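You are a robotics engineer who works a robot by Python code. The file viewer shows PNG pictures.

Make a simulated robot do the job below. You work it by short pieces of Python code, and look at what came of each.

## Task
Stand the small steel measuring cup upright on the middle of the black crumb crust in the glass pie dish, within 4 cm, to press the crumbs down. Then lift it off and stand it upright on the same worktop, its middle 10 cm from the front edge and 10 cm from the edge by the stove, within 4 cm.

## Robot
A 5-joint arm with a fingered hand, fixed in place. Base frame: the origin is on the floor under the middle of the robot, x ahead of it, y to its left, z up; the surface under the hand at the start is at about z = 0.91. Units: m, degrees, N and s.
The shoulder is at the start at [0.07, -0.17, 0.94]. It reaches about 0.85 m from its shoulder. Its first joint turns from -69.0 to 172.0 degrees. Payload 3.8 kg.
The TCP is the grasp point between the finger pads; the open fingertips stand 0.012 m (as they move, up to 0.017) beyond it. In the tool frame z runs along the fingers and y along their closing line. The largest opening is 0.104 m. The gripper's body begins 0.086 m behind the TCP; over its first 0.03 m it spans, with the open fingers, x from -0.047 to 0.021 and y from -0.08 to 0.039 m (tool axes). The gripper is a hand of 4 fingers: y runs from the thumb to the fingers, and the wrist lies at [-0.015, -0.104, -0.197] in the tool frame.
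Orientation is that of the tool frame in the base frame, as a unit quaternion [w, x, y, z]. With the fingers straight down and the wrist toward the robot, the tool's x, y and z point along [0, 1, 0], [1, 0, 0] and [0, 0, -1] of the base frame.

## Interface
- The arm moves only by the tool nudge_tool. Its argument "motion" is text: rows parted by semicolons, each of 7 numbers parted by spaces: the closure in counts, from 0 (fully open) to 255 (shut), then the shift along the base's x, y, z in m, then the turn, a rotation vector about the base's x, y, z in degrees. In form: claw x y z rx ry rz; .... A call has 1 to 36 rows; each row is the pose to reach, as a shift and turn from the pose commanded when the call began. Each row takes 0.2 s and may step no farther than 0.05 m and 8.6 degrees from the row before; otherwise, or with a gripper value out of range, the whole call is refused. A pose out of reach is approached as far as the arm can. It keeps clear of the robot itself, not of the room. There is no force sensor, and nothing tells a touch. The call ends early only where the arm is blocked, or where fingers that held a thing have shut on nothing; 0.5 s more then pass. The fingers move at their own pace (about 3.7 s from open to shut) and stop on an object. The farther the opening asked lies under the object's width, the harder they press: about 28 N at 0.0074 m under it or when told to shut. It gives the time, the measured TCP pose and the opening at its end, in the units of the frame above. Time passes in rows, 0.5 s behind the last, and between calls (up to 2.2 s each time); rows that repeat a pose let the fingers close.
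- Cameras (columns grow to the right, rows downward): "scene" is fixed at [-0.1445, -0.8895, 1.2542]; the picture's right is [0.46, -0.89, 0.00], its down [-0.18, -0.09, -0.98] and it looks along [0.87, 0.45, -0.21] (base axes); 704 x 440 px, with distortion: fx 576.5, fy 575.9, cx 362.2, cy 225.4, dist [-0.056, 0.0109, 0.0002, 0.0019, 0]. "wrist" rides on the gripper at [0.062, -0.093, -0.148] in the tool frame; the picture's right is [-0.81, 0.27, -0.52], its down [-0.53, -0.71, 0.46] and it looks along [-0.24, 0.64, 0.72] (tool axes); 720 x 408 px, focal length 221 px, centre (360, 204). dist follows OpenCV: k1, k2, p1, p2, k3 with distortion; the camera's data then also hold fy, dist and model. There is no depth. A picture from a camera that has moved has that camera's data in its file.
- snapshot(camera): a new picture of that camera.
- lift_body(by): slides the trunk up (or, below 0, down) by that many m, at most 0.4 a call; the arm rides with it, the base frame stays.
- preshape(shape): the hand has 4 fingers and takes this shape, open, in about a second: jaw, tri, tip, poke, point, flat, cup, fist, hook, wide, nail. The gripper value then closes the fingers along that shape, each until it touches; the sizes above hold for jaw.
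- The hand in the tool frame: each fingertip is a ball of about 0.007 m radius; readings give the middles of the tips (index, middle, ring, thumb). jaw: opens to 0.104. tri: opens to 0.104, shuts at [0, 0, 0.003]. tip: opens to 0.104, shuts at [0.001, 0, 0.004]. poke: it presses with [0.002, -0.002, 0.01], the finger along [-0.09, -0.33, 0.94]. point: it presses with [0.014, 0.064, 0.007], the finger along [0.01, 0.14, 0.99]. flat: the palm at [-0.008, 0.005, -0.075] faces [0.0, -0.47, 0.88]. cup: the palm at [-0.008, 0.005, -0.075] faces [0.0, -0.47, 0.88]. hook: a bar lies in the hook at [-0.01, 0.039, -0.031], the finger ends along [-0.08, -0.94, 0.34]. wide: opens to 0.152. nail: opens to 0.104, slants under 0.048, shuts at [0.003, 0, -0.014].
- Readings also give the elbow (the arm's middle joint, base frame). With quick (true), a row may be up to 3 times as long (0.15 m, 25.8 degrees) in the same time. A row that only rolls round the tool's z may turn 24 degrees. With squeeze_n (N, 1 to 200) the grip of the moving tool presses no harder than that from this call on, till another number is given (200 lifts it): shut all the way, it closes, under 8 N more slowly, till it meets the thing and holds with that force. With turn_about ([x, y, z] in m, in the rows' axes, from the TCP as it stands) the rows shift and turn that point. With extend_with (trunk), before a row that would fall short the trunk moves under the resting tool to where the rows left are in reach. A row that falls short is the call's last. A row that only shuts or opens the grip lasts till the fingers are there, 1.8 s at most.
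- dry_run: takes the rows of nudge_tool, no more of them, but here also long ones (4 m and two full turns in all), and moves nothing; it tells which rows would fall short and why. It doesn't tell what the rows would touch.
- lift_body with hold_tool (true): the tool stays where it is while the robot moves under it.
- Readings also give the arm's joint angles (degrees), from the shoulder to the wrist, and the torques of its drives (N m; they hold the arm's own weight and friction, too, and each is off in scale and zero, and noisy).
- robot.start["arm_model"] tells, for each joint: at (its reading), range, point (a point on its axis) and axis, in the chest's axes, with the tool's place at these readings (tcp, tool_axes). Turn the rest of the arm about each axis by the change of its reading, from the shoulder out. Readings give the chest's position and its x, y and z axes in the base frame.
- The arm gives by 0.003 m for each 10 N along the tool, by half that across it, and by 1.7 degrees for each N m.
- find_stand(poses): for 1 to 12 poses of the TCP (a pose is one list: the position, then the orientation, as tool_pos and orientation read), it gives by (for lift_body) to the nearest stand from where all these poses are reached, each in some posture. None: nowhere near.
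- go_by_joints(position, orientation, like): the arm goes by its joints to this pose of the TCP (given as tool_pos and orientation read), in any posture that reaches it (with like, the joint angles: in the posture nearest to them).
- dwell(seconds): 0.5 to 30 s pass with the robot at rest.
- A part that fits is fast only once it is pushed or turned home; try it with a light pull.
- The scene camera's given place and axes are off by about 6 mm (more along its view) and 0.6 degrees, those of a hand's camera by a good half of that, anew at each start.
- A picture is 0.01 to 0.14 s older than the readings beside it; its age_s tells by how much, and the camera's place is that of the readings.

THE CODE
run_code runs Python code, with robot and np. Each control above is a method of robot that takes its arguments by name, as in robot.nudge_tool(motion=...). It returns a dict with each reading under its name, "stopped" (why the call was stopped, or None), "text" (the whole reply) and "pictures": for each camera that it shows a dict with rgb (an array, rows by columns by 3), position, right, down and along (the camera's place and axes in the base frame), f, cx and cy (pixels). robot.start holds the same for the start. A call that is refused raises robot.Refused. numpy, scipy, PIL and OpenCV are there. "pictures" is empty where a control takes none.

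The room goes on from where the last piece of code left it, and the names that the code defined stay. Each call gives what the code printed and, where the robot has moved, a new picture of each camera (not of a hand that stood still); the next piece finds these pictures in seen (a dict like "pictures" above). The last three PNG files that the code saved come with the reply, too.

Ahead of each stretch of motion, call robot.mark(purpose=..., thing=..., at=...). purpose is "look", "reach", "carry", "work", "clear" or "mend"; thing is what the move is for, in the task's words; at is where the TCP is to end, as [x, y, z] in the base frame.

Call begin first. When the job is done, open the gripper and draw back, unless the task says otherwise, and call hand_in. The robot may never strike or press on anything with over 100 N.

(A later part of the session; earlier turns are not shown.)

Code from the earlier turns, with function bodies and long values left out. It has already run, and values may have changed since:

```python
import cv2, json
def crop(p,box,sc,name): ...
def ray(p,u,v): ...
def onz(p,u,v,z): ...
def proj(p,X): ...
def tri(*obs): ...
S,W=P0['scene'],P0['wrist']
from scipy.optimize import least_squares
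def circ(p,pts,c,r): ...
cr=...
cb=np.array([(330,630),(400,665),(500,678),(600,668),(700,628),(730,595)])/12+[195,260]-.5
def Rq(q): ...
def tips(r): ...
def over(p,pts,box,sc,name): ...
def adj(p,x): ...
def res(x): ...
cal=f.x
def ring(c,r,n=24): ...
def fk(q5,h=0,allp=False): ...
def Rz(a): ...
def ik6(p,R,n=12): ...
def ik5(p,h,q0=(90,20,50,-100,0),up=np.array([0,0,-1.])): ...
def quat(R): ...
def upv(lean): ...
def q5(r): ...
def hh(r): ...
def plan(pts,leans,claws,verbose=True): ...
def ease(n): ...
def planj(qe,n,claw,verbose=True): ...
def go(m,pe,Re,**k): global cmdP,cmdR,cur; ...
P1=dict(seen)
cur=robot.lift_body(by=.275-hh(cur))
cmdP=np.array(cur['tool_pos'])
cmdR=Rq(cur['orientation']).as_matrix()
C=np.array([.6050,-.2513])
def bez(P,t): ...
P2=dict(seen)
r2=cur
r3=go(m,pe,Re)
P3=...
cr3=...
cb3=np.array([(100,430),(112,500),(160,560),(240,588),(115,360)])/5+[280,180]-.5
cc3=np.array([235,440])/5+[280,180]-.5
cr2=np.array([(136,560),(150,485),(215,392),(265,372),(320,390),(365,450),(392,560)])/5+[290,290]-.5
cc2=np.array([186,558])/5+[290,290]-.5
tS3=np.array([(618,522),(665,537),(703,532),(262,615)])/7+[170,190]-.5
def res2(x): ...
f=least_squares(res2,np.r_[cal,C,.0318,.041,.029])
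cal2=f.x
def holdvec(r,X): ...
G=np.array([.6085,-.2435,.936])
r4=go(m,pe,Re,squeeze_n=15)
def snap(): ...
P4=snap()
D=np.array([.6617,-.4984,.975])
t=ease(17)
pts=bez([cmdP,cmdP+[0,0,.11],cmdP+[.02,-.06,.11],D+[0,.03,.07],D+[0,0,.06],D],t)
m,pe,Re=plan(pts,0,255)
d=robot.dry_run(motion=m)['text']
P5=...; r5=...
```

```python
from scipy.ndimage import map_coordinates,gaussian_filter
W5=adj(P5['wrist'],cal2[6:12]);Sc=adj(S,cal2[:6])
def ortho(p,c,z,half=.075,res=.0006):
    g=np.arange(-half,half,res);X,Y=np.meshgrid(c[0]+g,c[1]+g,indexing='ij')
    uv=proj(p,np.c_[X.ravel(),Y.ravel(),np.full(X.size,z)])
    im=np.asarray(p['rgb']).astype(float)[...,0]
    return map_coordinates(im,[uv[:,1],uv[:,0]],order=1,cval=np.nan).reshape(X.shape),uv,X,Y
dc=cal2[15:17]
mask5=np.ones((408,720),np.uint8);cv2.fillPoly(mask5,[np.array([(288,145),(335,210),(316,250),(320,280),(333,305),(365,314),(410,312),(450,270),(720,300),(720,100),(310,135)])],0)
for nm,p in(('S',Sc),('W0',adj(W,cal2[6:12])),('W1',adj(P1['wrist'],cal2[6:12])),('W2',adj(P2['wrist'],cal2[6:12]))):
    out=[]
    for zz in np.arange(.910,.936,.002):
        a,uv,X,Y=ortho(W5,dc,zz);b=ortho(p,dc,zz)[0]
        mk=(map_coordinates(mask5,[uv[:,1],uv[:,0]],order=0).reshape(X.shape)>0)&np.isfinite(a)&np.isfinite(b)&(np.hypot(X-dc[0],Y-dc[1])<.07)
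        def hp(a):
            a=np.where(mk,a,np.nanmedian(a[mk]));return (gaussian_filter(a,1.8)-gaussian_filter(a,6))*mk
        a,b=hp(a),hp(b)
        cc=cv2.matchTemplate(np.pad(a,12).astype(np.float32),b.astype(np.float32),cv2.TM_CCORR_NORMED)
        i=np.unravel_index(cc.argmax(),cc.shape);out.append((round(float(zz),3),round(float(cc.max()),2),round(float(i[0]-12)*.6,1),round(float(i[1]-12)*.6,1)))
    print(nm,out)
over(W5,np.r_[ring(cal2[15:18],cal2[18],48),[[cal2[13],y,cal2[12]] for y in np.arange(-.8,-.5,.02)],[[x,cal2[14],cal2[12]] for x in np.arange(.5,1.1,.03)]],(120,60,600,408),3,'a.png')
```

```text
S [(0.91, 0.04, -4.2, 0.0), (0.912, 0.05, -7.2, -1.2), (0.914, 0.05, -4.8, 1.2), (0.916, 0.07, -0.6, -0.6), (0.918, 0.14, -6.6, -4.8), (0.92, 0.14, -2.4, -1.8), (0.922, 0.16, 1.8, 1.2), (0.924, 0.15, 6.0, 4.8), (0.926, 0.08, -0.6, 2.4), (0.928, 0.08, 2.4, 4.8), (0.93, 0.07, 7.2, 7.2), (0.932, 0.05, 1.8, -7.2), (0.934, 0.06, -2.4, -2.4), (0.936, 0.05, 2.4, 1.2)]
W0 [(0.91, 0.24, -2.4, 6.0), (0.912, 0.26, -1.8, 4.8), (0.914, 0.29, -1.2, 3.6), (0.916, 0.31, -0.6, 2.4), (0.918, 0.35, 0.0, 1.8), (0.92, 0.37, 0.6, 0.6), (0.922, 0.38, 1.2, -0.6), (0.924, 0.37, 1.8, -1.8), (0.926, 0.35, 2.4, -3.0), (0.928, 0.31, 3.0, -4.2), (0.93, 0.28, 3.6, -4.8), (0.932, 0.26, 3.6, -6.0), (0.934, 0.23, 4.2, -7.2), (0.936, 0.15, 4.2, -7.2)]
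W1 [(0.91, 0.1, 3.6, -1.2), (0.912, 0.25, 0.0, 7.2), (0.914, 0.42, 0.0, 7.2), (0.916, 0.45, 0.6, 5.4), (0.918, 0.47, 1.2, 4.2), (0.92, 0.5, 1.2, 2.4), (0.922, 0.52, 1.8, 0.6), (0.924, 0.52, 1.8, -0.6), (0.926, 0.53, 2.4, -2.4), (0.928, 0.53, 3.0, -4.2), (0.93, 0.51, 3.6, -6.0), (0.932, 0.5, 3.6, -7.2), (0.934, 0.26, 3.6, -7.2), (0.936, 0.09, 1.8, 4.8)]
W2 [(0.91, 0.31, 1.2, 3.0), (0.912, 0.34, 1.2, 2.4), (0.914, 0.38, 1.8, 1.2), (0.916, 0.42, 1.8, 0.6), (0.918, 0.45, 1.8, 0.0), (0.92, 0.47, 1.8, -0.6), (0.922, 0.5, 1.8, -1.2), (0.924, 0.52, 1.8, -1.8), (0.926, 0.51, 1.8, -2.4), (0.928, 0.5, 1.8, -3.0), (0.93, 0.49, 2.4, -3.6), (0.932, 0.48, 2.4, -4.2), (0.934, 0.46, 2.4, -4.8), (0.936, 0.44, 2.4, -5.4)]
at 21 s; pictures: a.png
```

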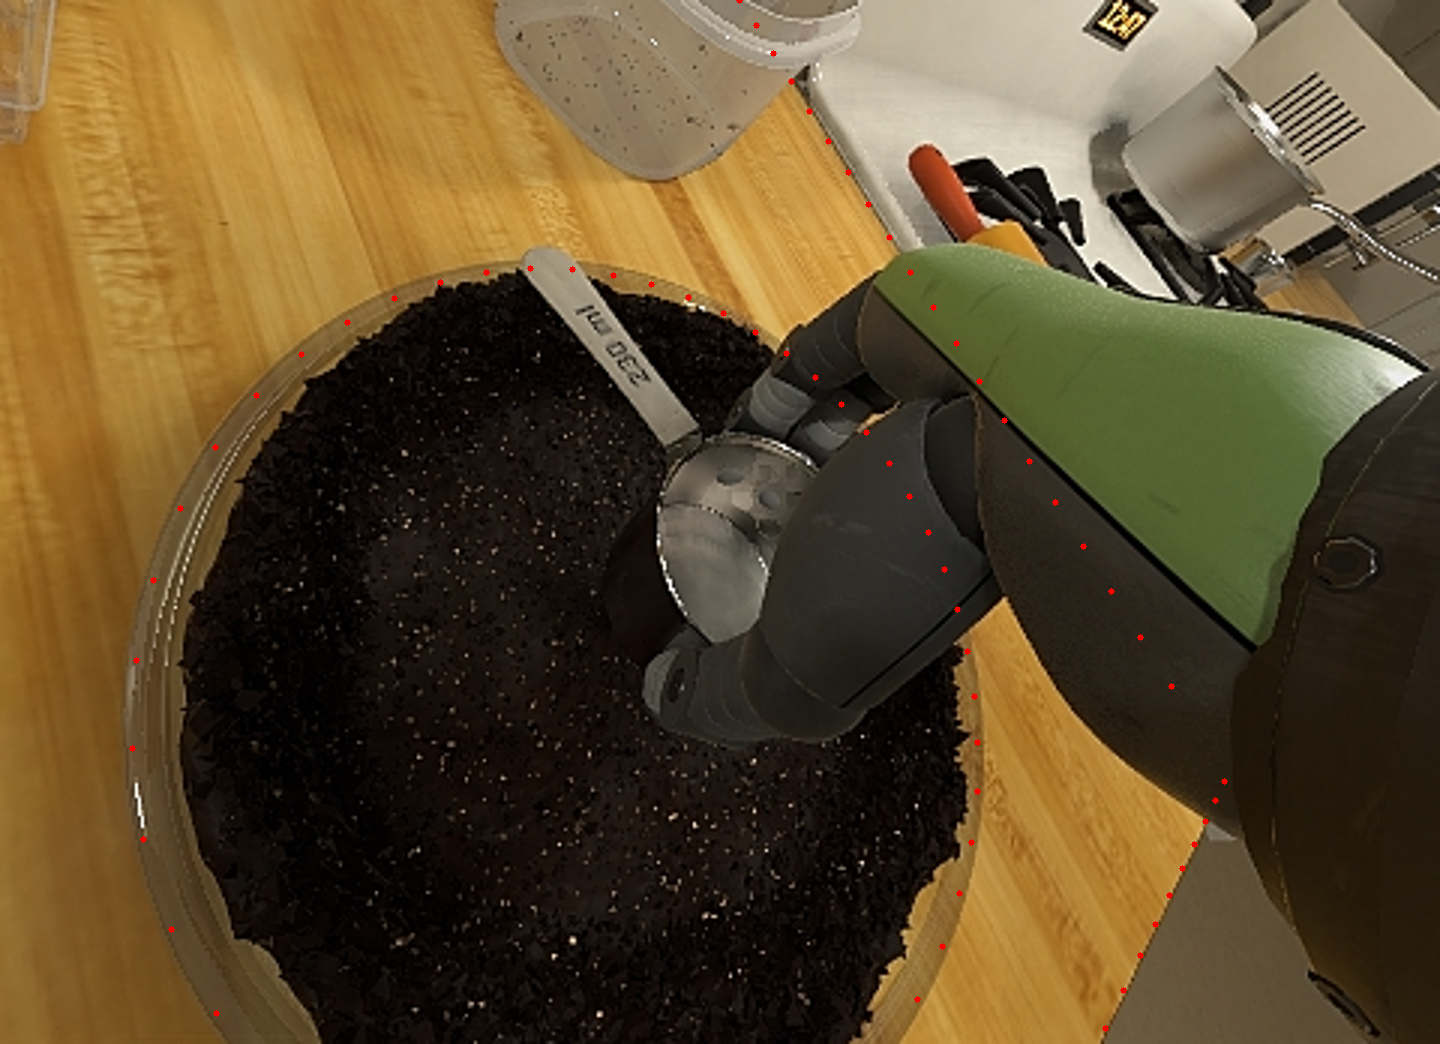

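```python
print([ (fk(q5(r),hh(r))[0]-r['tool_pos']).round(4) for r in (r2,r3,r4,r5)])
D2=np.array([.6617,-.4984,.944])
robot.mark(purpose='work',thing='small steel measuring cup on the black crumb crust',at=D2.tolist())
t=np.array([.15,.4,.62,.78,.89,.96,1]);m,pe,Re=plan(cmdP+np.outer(t,D2-cmdP),0,255,False)
r6=go(m,pe,Re);P6=snap()
crop(P6['wrist'],(220,120,520,408),4,'a.png');crop(P6['scene'],(290,210,480,360),7,'b.png')
```

```text
[array([-0.0002,  0.0005,  0.0012]), array([ 0.0003, -0.0003, -0.0005]), array([-0.0002,  0.0008,  0.0013]), array([-0.0003,  0.0002,  0.0001])]
t: 22.5
tool_pos: [0.6602, -0.4978, 0.9474]
orientation: [0.002, 0.936, 0.351, 0.0]
finger_gap: 0.0516
shape: jaw
fingertips: [[0.006, 0.0322, 0.0039], [-0.0111, 0.0346, 0.0038], [-0.0275, 0.0276, -0.001], [-0.0007, -0.0339, 0.0029]]
joint angles: [53.3, 29.9, 0.0, 57.1, 0.0, -80.7, 29.4]
joint torques: [14.6, 4.92, -0.1, 4.29, -0.08, 0.53, -0.04]
elbow: [0.3226, -0.3407, 1.0581]
joints allow a turn about the tool's z of: [0.0, 0.0]
trunk travel left (down, up): [-0.666, 0.274]
chest position: [-0.0005, -0.0, 1.2112]
chest axes: [[1.0, 0.0, 0.0002], [0.0, 1.0, 0.0001], [-0.0002, -0.0001, 1.0]]
at 23 s; pictures: scene, wrist, a.png, b.png
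```

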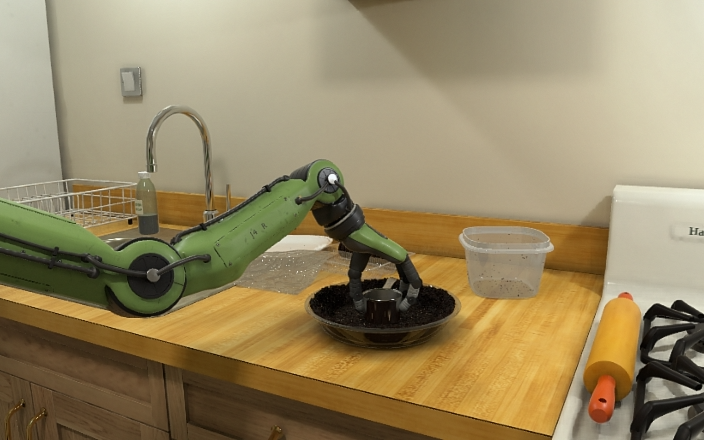

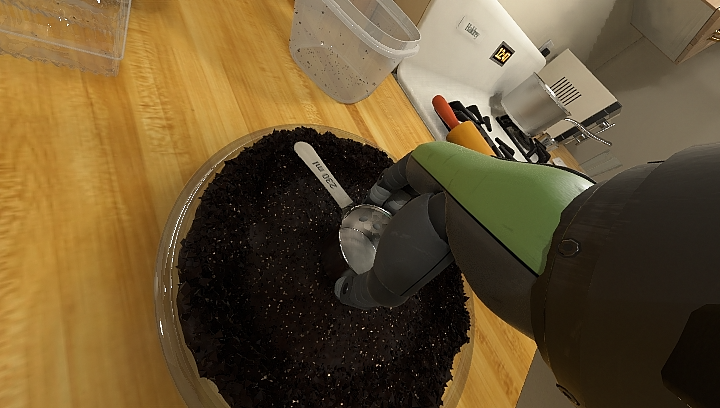

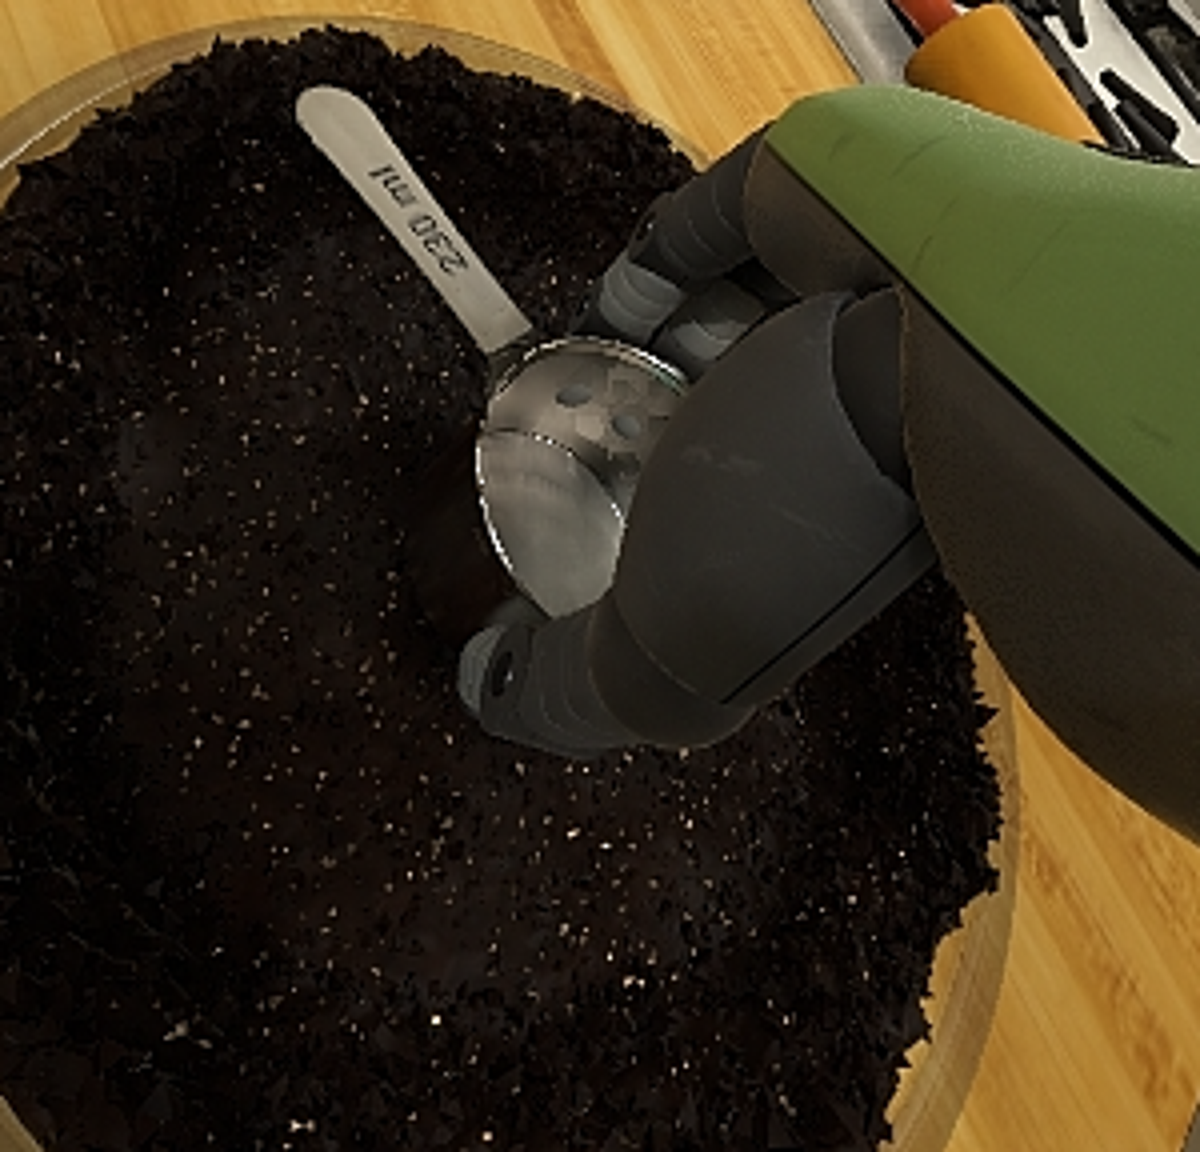

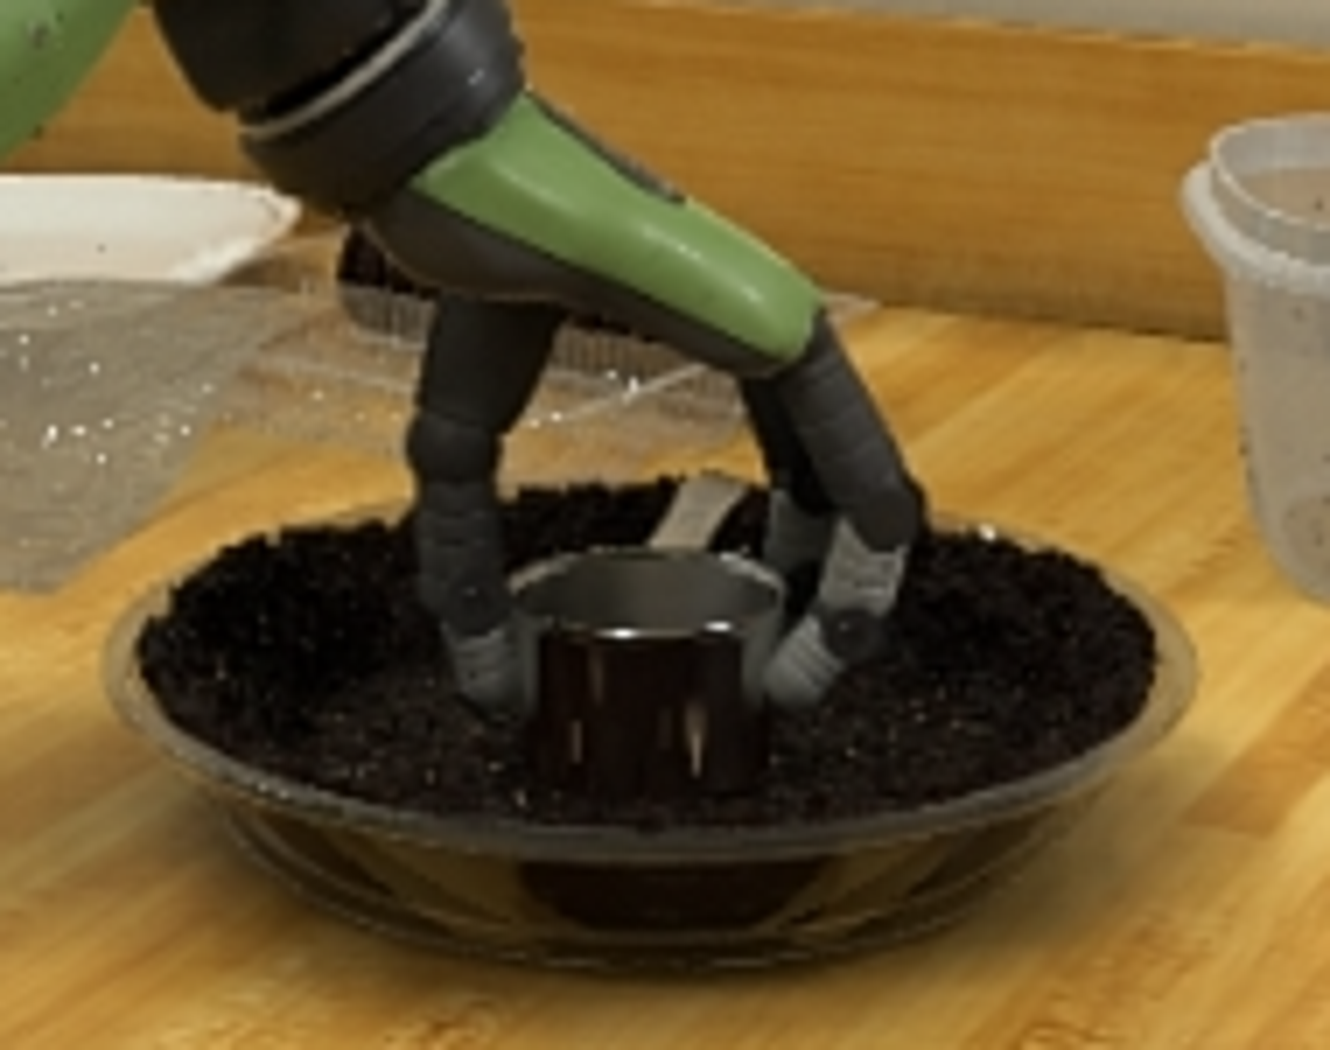

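```python
r7=go('255 0 0 -0.0015 0 0 0; 255 0 0 -0.003 0 0 0',cmdP+[0,0,-.003],cmdR)
```

```text
t: 23.1
tool_pos: [0.6604, -0.4971, 0.9468]
orientation: [0.002, 0.936, 0.351, 0.002]
finger_gap: 0.0516
shape: jaw
fingertips: [[0.006, 0.0322, 0.0039], [-0.0111, 0.0346, 0.0038], [-0.0263, 0.0297, -0.0001], [-0.0007, -0.0339, 0.0029]]
joint angles: [53.5, 29.8, 0.0, 56.3, 0.0, -80.1, 29.3]
joint torques: [13.02, 3.99, -0.27, 3.13, -0.07, 0.37, -0.13]
elbow: [0.3247, -0.3385, 1.0609]
joints allow a turn about the tool's z of: [0.0, 0.0]
trunk travel left (down, up): [-0.666, 0.274]
chest position: [-0.0014, 0.0021, 1.2107]
chest axes: [[1.0, -0.0001, 0.0011], [0.0001, 1.0, -0.0005], [-0.0011, 0.0005, 1.0]]
at 23 s; pictures: scene, wrist
```

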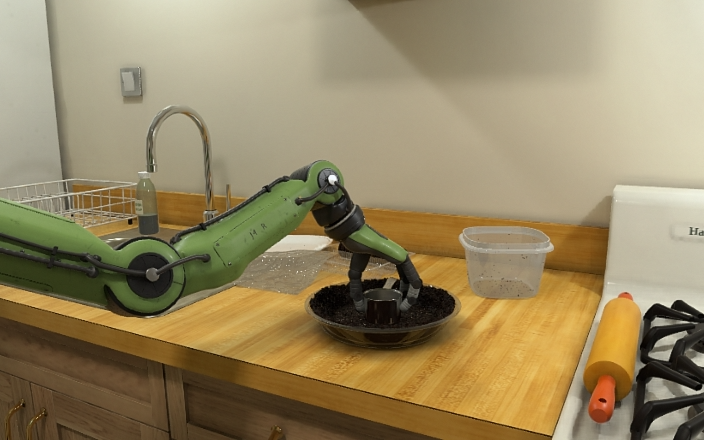

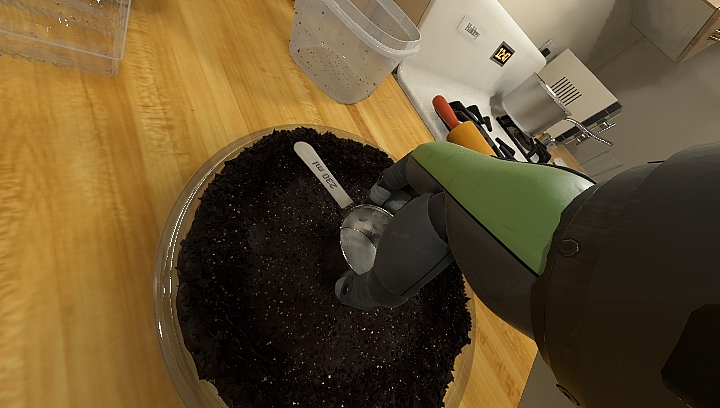

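```python
robot.mark(purpose='clear',thing='small steel measuring cup',at=[.6605,-.498,.9475])
r8=go('255 0 0 0.003 0 0 0; 35 0 0 0.003 0 0 0',cmdP+[0,0,.003],cmdR)
cur=robot.dwell(seconds=1.5);print(cur['t'],cur['finger_gap'])
P8=snap();W8=adj(P8['wrist'],cal2[6:12])
over(W8,ring([.6576,-.5013,.9215+.0414],.0317),(270,130,470,350),5,'a.png');crop(P8['scene'],(290,210,480,360),7,'b.png')
```

```text
t: 24.4
tool_pos: [0.6617, -0.4982, 0.9442]
orientation: [0.0, 0.936, 0.352, 0.001]
finger_gap: 0.0899
shape: jaw
fingertips: [[0.0062, 0.051, 0.0033], [-0.0127, 0.0523, 0.0034], [-0.027, 0.0518, 0.0007], [-0.0002, -0.0526, 0.0035]]
joint angles: [53.6, 29.8, 0.0, 56.2, 0.0, -80.2, 29.2]
joint torques: [15.88, 5.99, -0.21, 5.24, -0.08, 0.56, -0.07]
elbow: [0.3252, -0.3384, 1.0609]
joints allow a turn about the tool's z of: [0.0, 0.0]
trunk travel left (down, up): [-0.666, 0.274]
chest position: [0.0002, -0.0005, 1.2106]
chest axes: [[1.0, 0.0, -0.0001], [0.0, 1.0, 0.0003], [0.0001, -0.0003, 1.0]]
25.9 0.0899
at 26 s; pictures: scene, wrist, a.png, b.png
```

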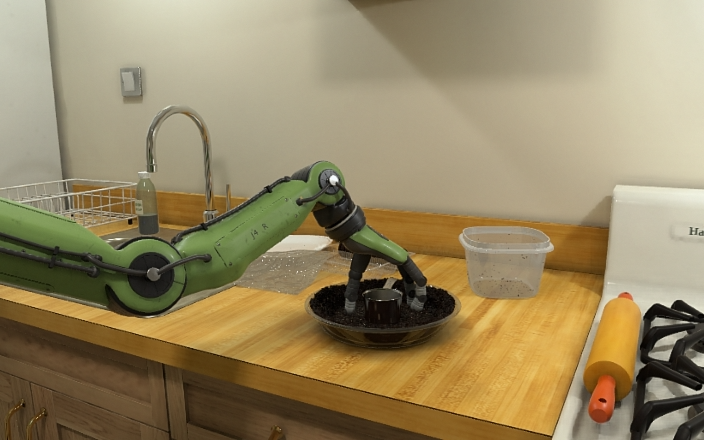

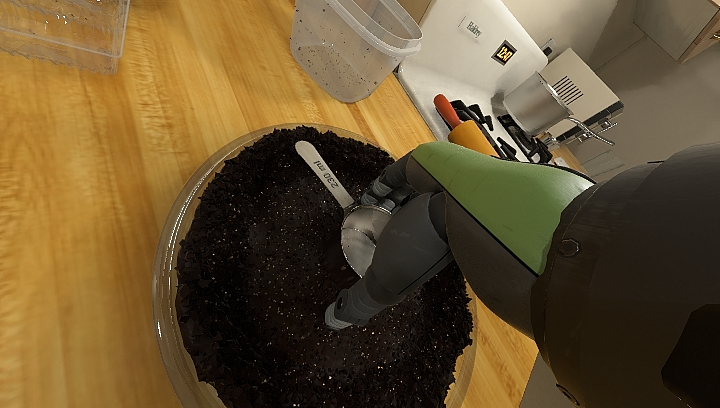

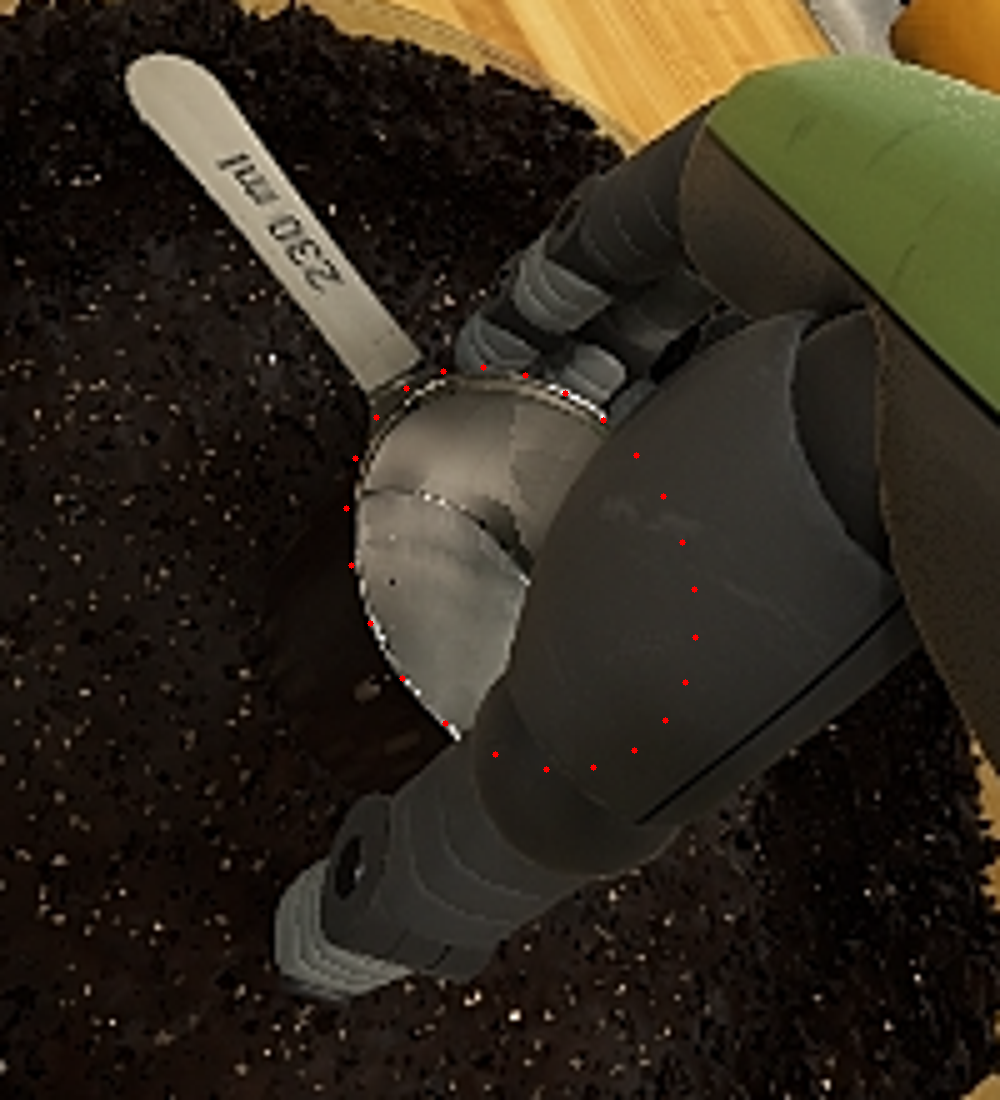

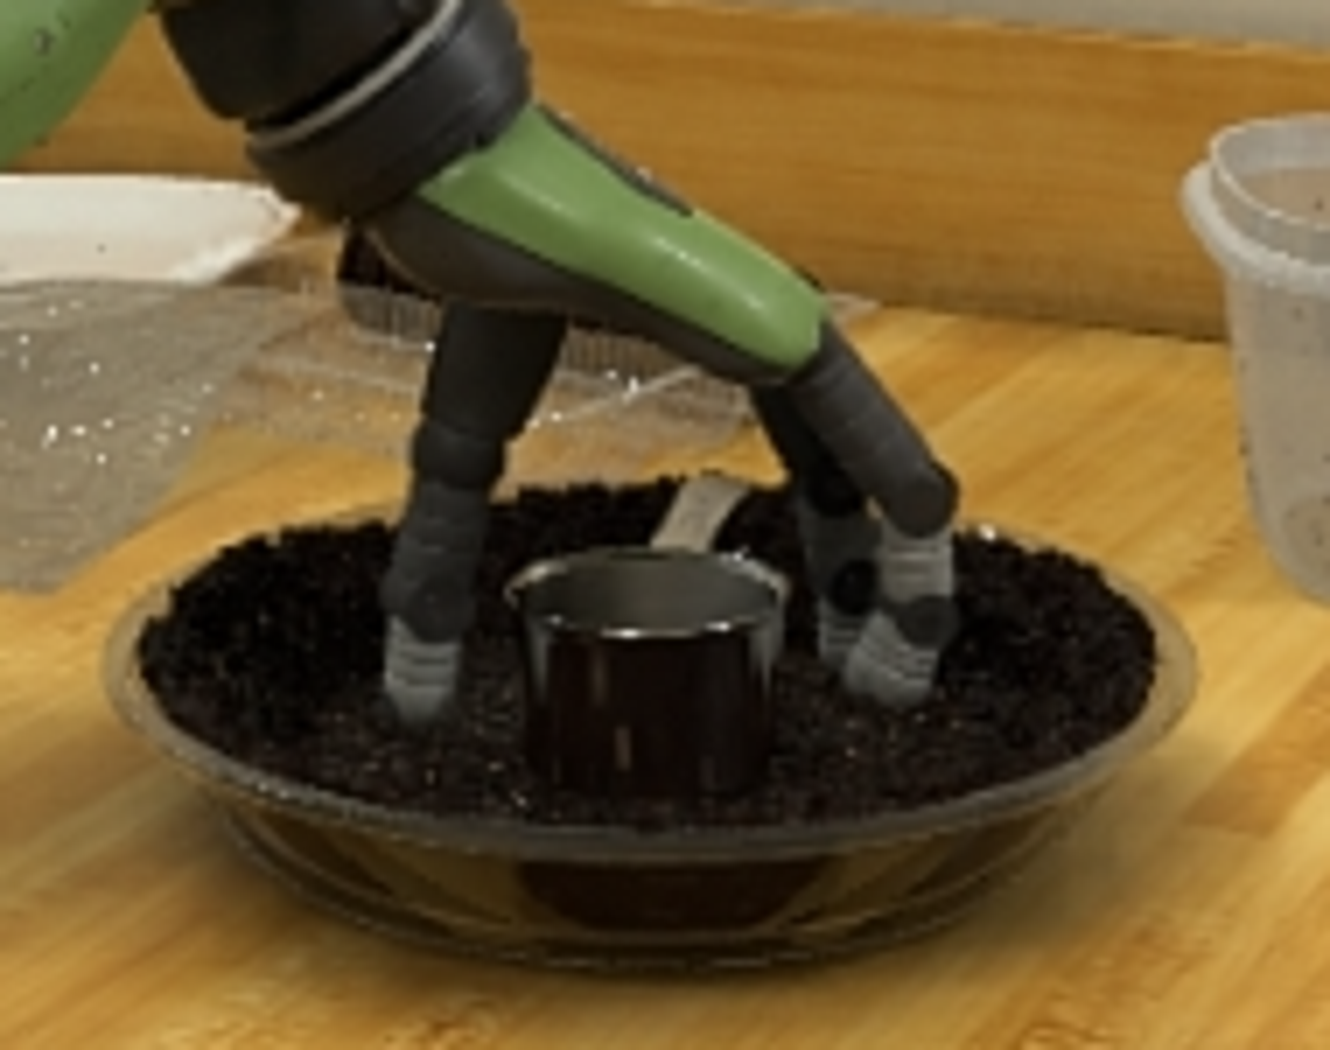

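```python
robot.mark(purpose='reach',thing='small steel measuring cup',at=cmdP.tolist())
r9=go('255 0 0 0 0 0 0',cmdP,cmdR,squeeze_n=15)
E=np.array([.5512,-.7056,.932])
t=ease(18);Ea=E+[0,0,.010]
pts=bez([cmdP,cmdP+[0,0,.10],cmdP+[-.02,-.04,.10],Ea+[.015,.03,.11],Ea+[0,0,.08],Ea],t)
m,pe,Re=plan(pts,0,255)
print(robot.dry_run(motion=m)['text'])
P9=snap();crop(P9['wrist'],(270,130,470,350),4,'a.png')
```

```text
t: 28.2
tool_pos: [0.6616, -0.4984, 0.9441]
orientation: [0.001, 0.936, 0.352, 0.001]
finger_gap: 0.0498
shape: jaw
fingertips: [[0.006, 0.0297, 0.004], [-0.0104, 0.0327, 0.0037], [-0.0267, 0.0258, -0.0006], [0.0011, -0.0355, 0.0032]]
joint angles: [53.6, 29.8, 0.0, 56.2, 0.0, -80.2, 29.2]
joint torques: [15.91, 5.58, -0.26, 5.16, -0.07, 0.6, -0.07]
elbow: [0.3252, -0.3384, 1.0609]
joints allow a turn about the tool's z of: [0.0, 0.0]
trunk travel left (down, up): [-0.666, 0.274]
chest position: [0.0002, -0.0005, 1.2106]
chest axes: [[1.0, 0.0, -0.0001], [0.0, 1.0, 0.0003], [0.0001, -0.0003, 1.0]]
[ 0.662 -0.498  0.948] [ 54.   29.9  56.3 -80.7  29.1] -48.9 0.0 [ 0.32 -0.34  1.06]
[ 0.661 -0.499  0.96 ] [ 55.   30.1  56.8 -82.1  28.5] -48.8 0.0 [ 0.33 -0.34  1.07]
[ 0.66  -0.501  0.976] [ 56.4  30.4  57.4 -83.9  27.8] -48.9 0.0 [ 0.33 -0.34  1.07]
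[ 0.658 -0.506  0.993] [ 58.   31.1  57.7 -85.7  27. ] -49.3 0.0 [ 0.33 -0.34  1.08]
[ 0.653 -0.515  1.009] [ 59.5  32.1  57.7 -87.2  26.6] -50.2 0.0 [ 0.33 -0.35  1.09]
[ 0.645 -0.53   1.022] [ 60.9  33.6  57.1 -88.2  26.6] -51.9 0.0 [ 0.33 -0.36  1.1 ]
[ 0.634 -0.551  1.031] [ 61.9  35.6  55.9 -88.6  27.1] -54.5 0.0 [ 0.33 -0.37  1.11]
[ 0.62  -0.577  1.036] [ 62.8  38.   53.9 -88.2  27.8] -57.6 0.0 [ 0.32 -0.38  1.11]
[ 0.605 -0.605  1.037] [ 63.7  40.4  50.9 -86.8  28.6] -60.9 0.0 [ 0.31 -0.39  1.12]
[ 0.59  -0.633  1.033] [ 64.5  42.7  47.1 -84.4  29. ] -63.8 0.0 [ 0.31 -0.4   1.13]
[ 0.576 -0.658  1.026] [ 65.3  44.6  42.8 -81.3  29.2] -65.9 0.0 [ 0.3  -0.41  1.14]
[ 0.566 -0.678  1.015] [ 65.9  46.   38.4 -77.8  29.1] -67.4 0.0 [ 0.3  -0.41  1.14]
[ 0.559 -0.691  1.001] [ 66.2  46.7  34.4 -74.2  29.2] -68.3 0.0 [ 0.29 -0.42  1.14]
[ 0.554 -0.7    0.985] [ 66.1  47.   30.9 -70.9  29.5] -68.8 0.0 [ 0.29 -0.42  1.14]
[ 0.552 -0.704  0.969] [ 65.8  47.   28.1 -67.9  29.9] -69.0 0.0 [ 0.29 -0.42  1.14]
[ 0.551 -0.705  0.955] [ 65.5  46.8  25.9 -65.5  30.2] -69.1 0.0 [ 0.29 -0.42  1.14]
[ 0.551 -0.706  0.946] [ 65.2  46.6  24.3 -63.7  30.4] -69.0 0.0 [ 0.29 -0.42  1.14]
[ 0.551 -0.706  0.942] [ 65.2  46.6  23.7 -63.1  30.4] -68.9 0.0 [ 0.29 -0.42  1.14]
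every row is in reach
fingertips at the last pose, as now bent (base frame): [[0.568, -0.731, 0.939], [0.553, -0.739, 0.939], [0.536, -0.739, 0.943], [0.539, -0.671, 0.94]]
at 28 s; pictures: scene, wrist, a.png
```

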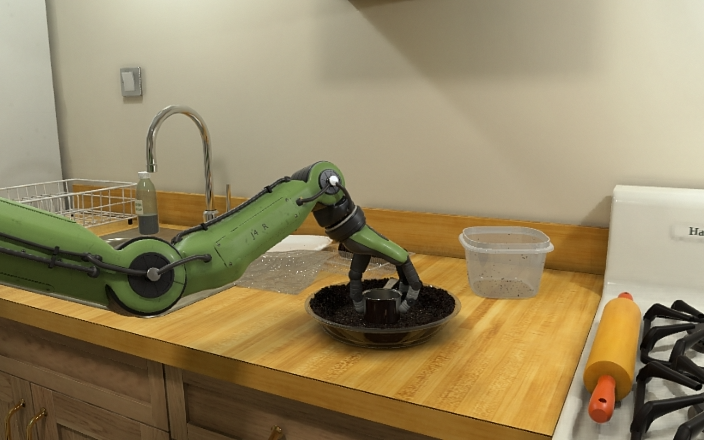

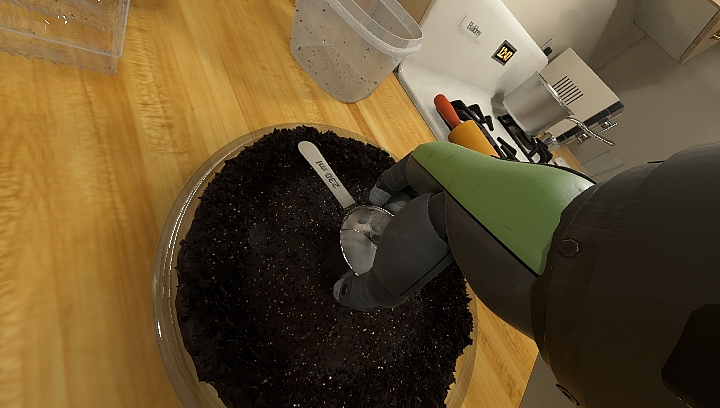

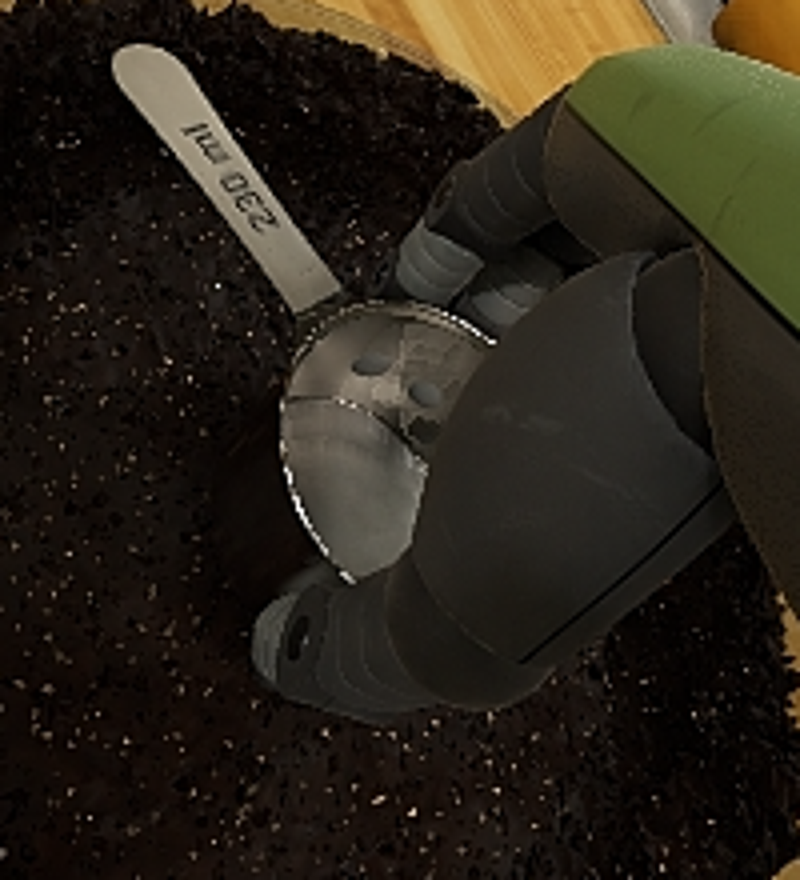

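```python
robot.mark(purpose='carry',thing='small steel measuring cup',at=E.tolist())
r10=go(m,pe,Re);P10=snap()
edges=np.r_[[[cal2[13],y,cal2[12]] for y in np.arange(-.8062,-.4,.02)],[[x,cal2[14],cal2[12]] for x in np.arange(.4478,1.1,.03)]]
over(adj(P10['wrist'],cal2[6:12]),edges,(120,0,600,408),3,'a.png')
over(adj(P10['scene'],cal2[:6]),np.r_[edges,ring([.546,-.7075,.909],.0295)],(400,260,620,440),6,'b.png')
```

```text
t: 32.3
tool_pos: [0.5528, -0.7046, 0.9436]
orientation: [0.0, 0.983, 0.182, -0.001]
finger_gap: 0.0493
shape: jaw
fingertips: [[0.006, 0.0297, 0.004], [-0.0104, 0.0327, 0.0037], [-0.0273, 0.0265, 0.0004], [-0.0005, -0.0369, 0.0034]]
joint angles: [64.8, 46.5, 0.0, 24.5, 0.0, -63.7, 30.7]
joint torques: [13.34, 6.1, -0.16, 5.57, -0.08, 0.6, -0.05]
elbow: [0.2946, -0.4167, 1.1388]
joints allow a turn about the tool's z of: [0.0, 0.0]
trunk travel left (down, up): [-0.666, 0.274]
chest position: [0.0002, -0.0006, 1.2106]
chest axes: [[1.0, 0.0, -0.0001], [0.0, 1.0, 0.0004], [0.0001, -0.0004, 1.0]]
at 32 s; pictures: scene, wrist, a.png, b.png
```

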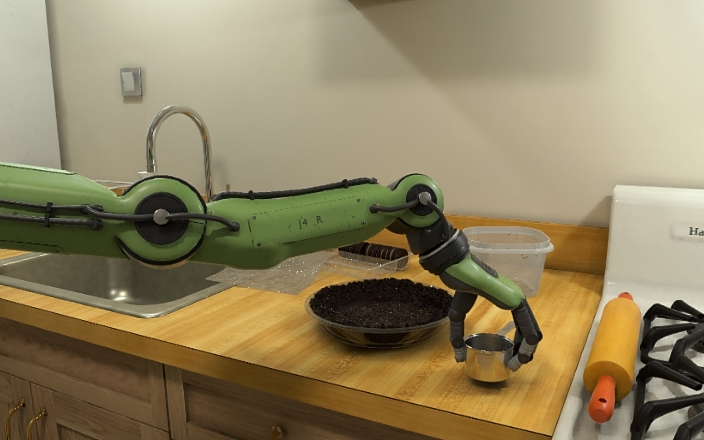

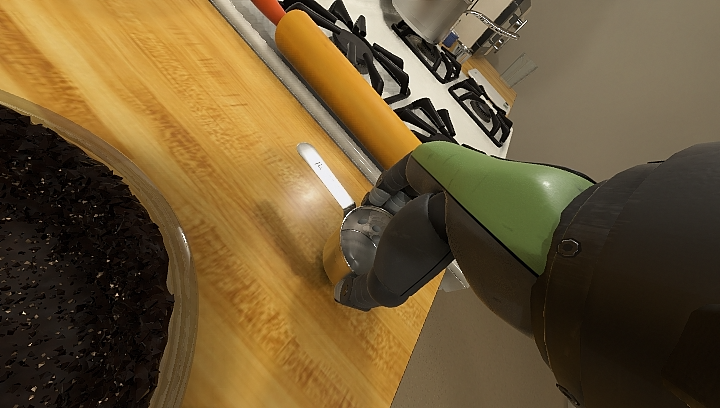

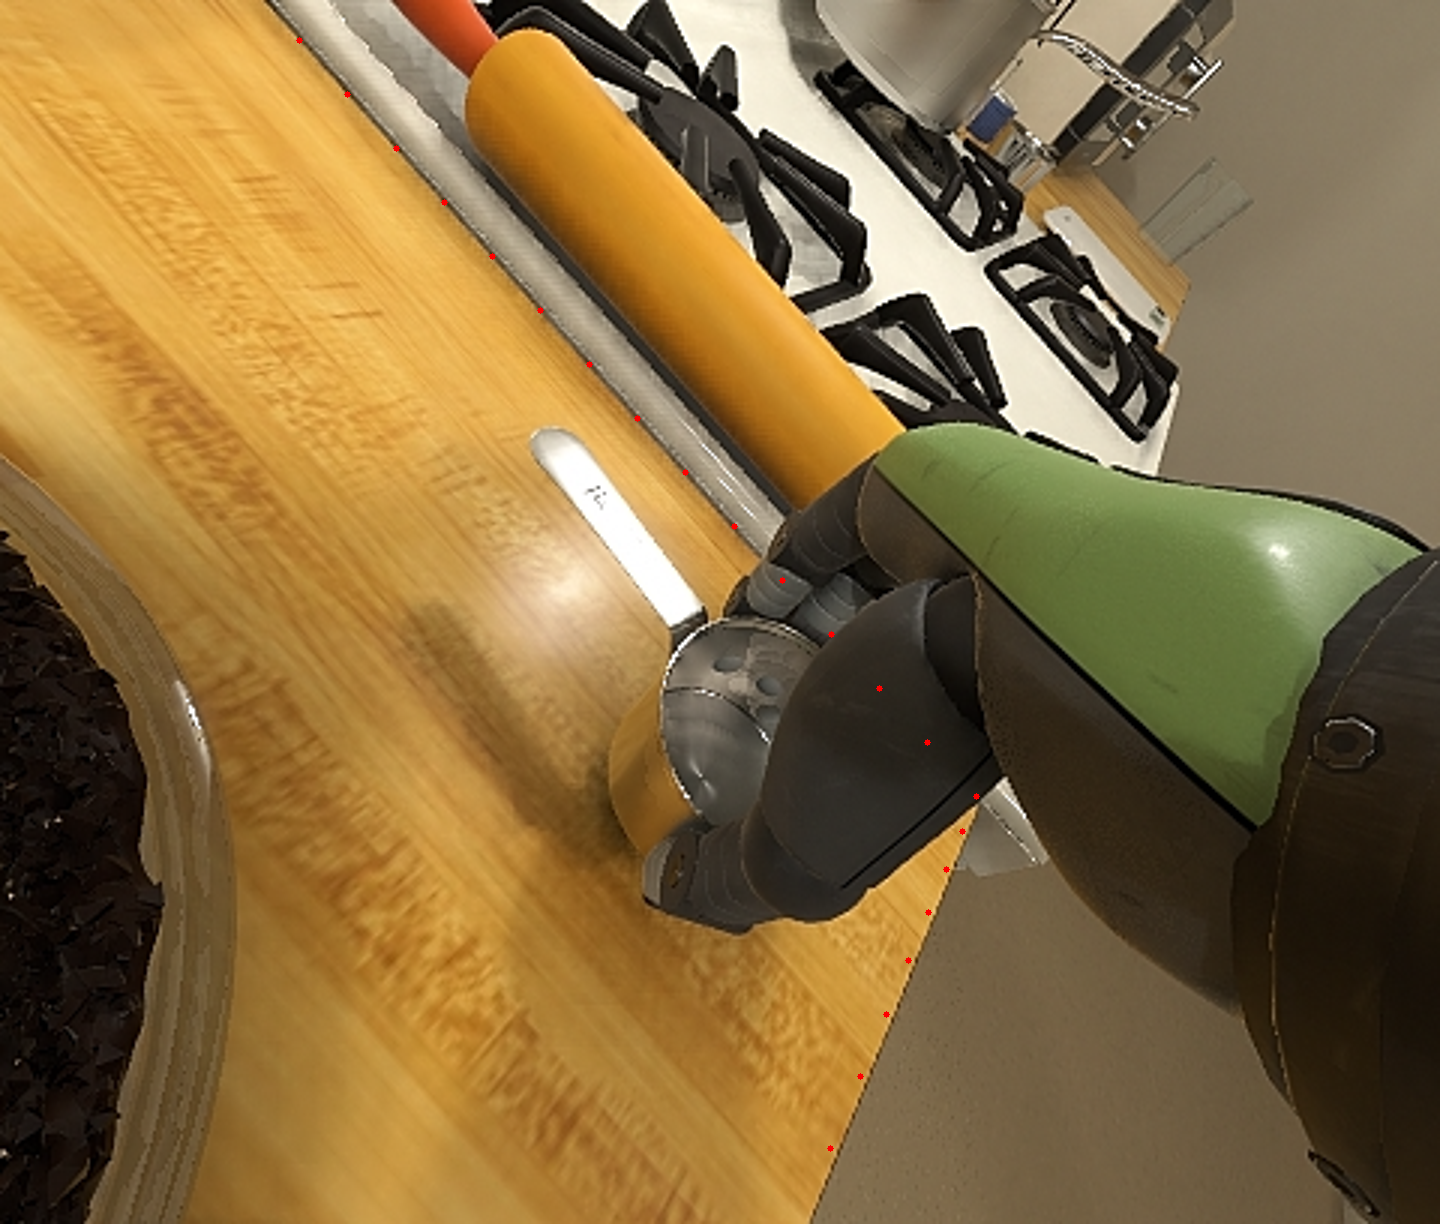

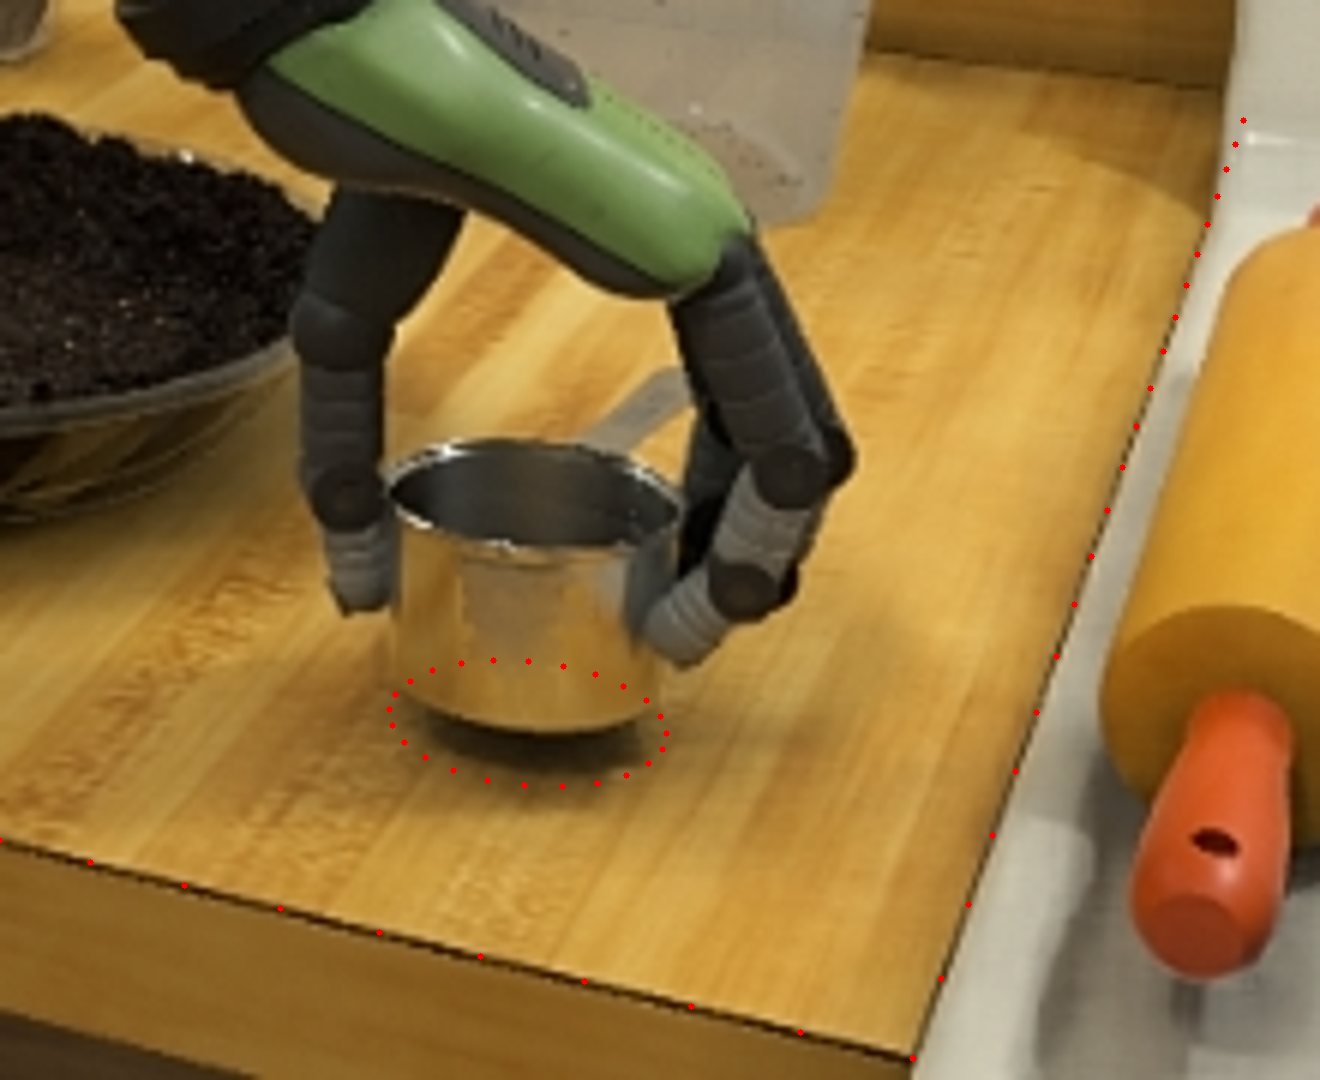

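```python
E2=cmdP+[-.001,-.001,-.0125]
t=np.array([.3,.65,.88,1]);m,pe,Re=plan(cmdP+np.outer(t,E2-cmdP),0,255,False)
r11=go(m,pe,Re);P11=snap()
over(adj(P11['scene'],cal2[:6]),np.r_[edges,ring([.546,-.7075,.909],.0295)],(400,260,620,440),6,'b.png')
```

```text
t: 33.5
tool_pos: [0.5495, -0.7056, 0.931]
orientation: [0.0, 0.984, 0.178, 0.001]
finger_gap: 0.0493
shape: jaw
fingertips: [[0.006, 0.0297, 0.004], [-0.0104, 0.0327, 0.0037], [-0.0273, 0.0265, 0.0004], [-0.0005, -0.0369, 0.0034]]
joint angles: [64.3, 46.4, 0.0, 22.8, 0.0, -61.6, 31.5]
joint torques: [12.98, 5.83, -0.1, 4.33, -0.07, 0.5, -0.14]
elbow: [0.2939, -0.4135, 1.1364]
joints allow a turn about the tool's z of: [0.0, 0.0]
trunk travel left (down, up): [-0.666, 0.274]
chest position: [-0.0001, -0.0003, 1.2106]
chest axes: [[1.0, 0.0, 0.0002], [0.0, 1.0, 0.0001], [-0.0002, -0.0001, 1.0]]
at 34 s; pictures: scene, wrist, b.png
```

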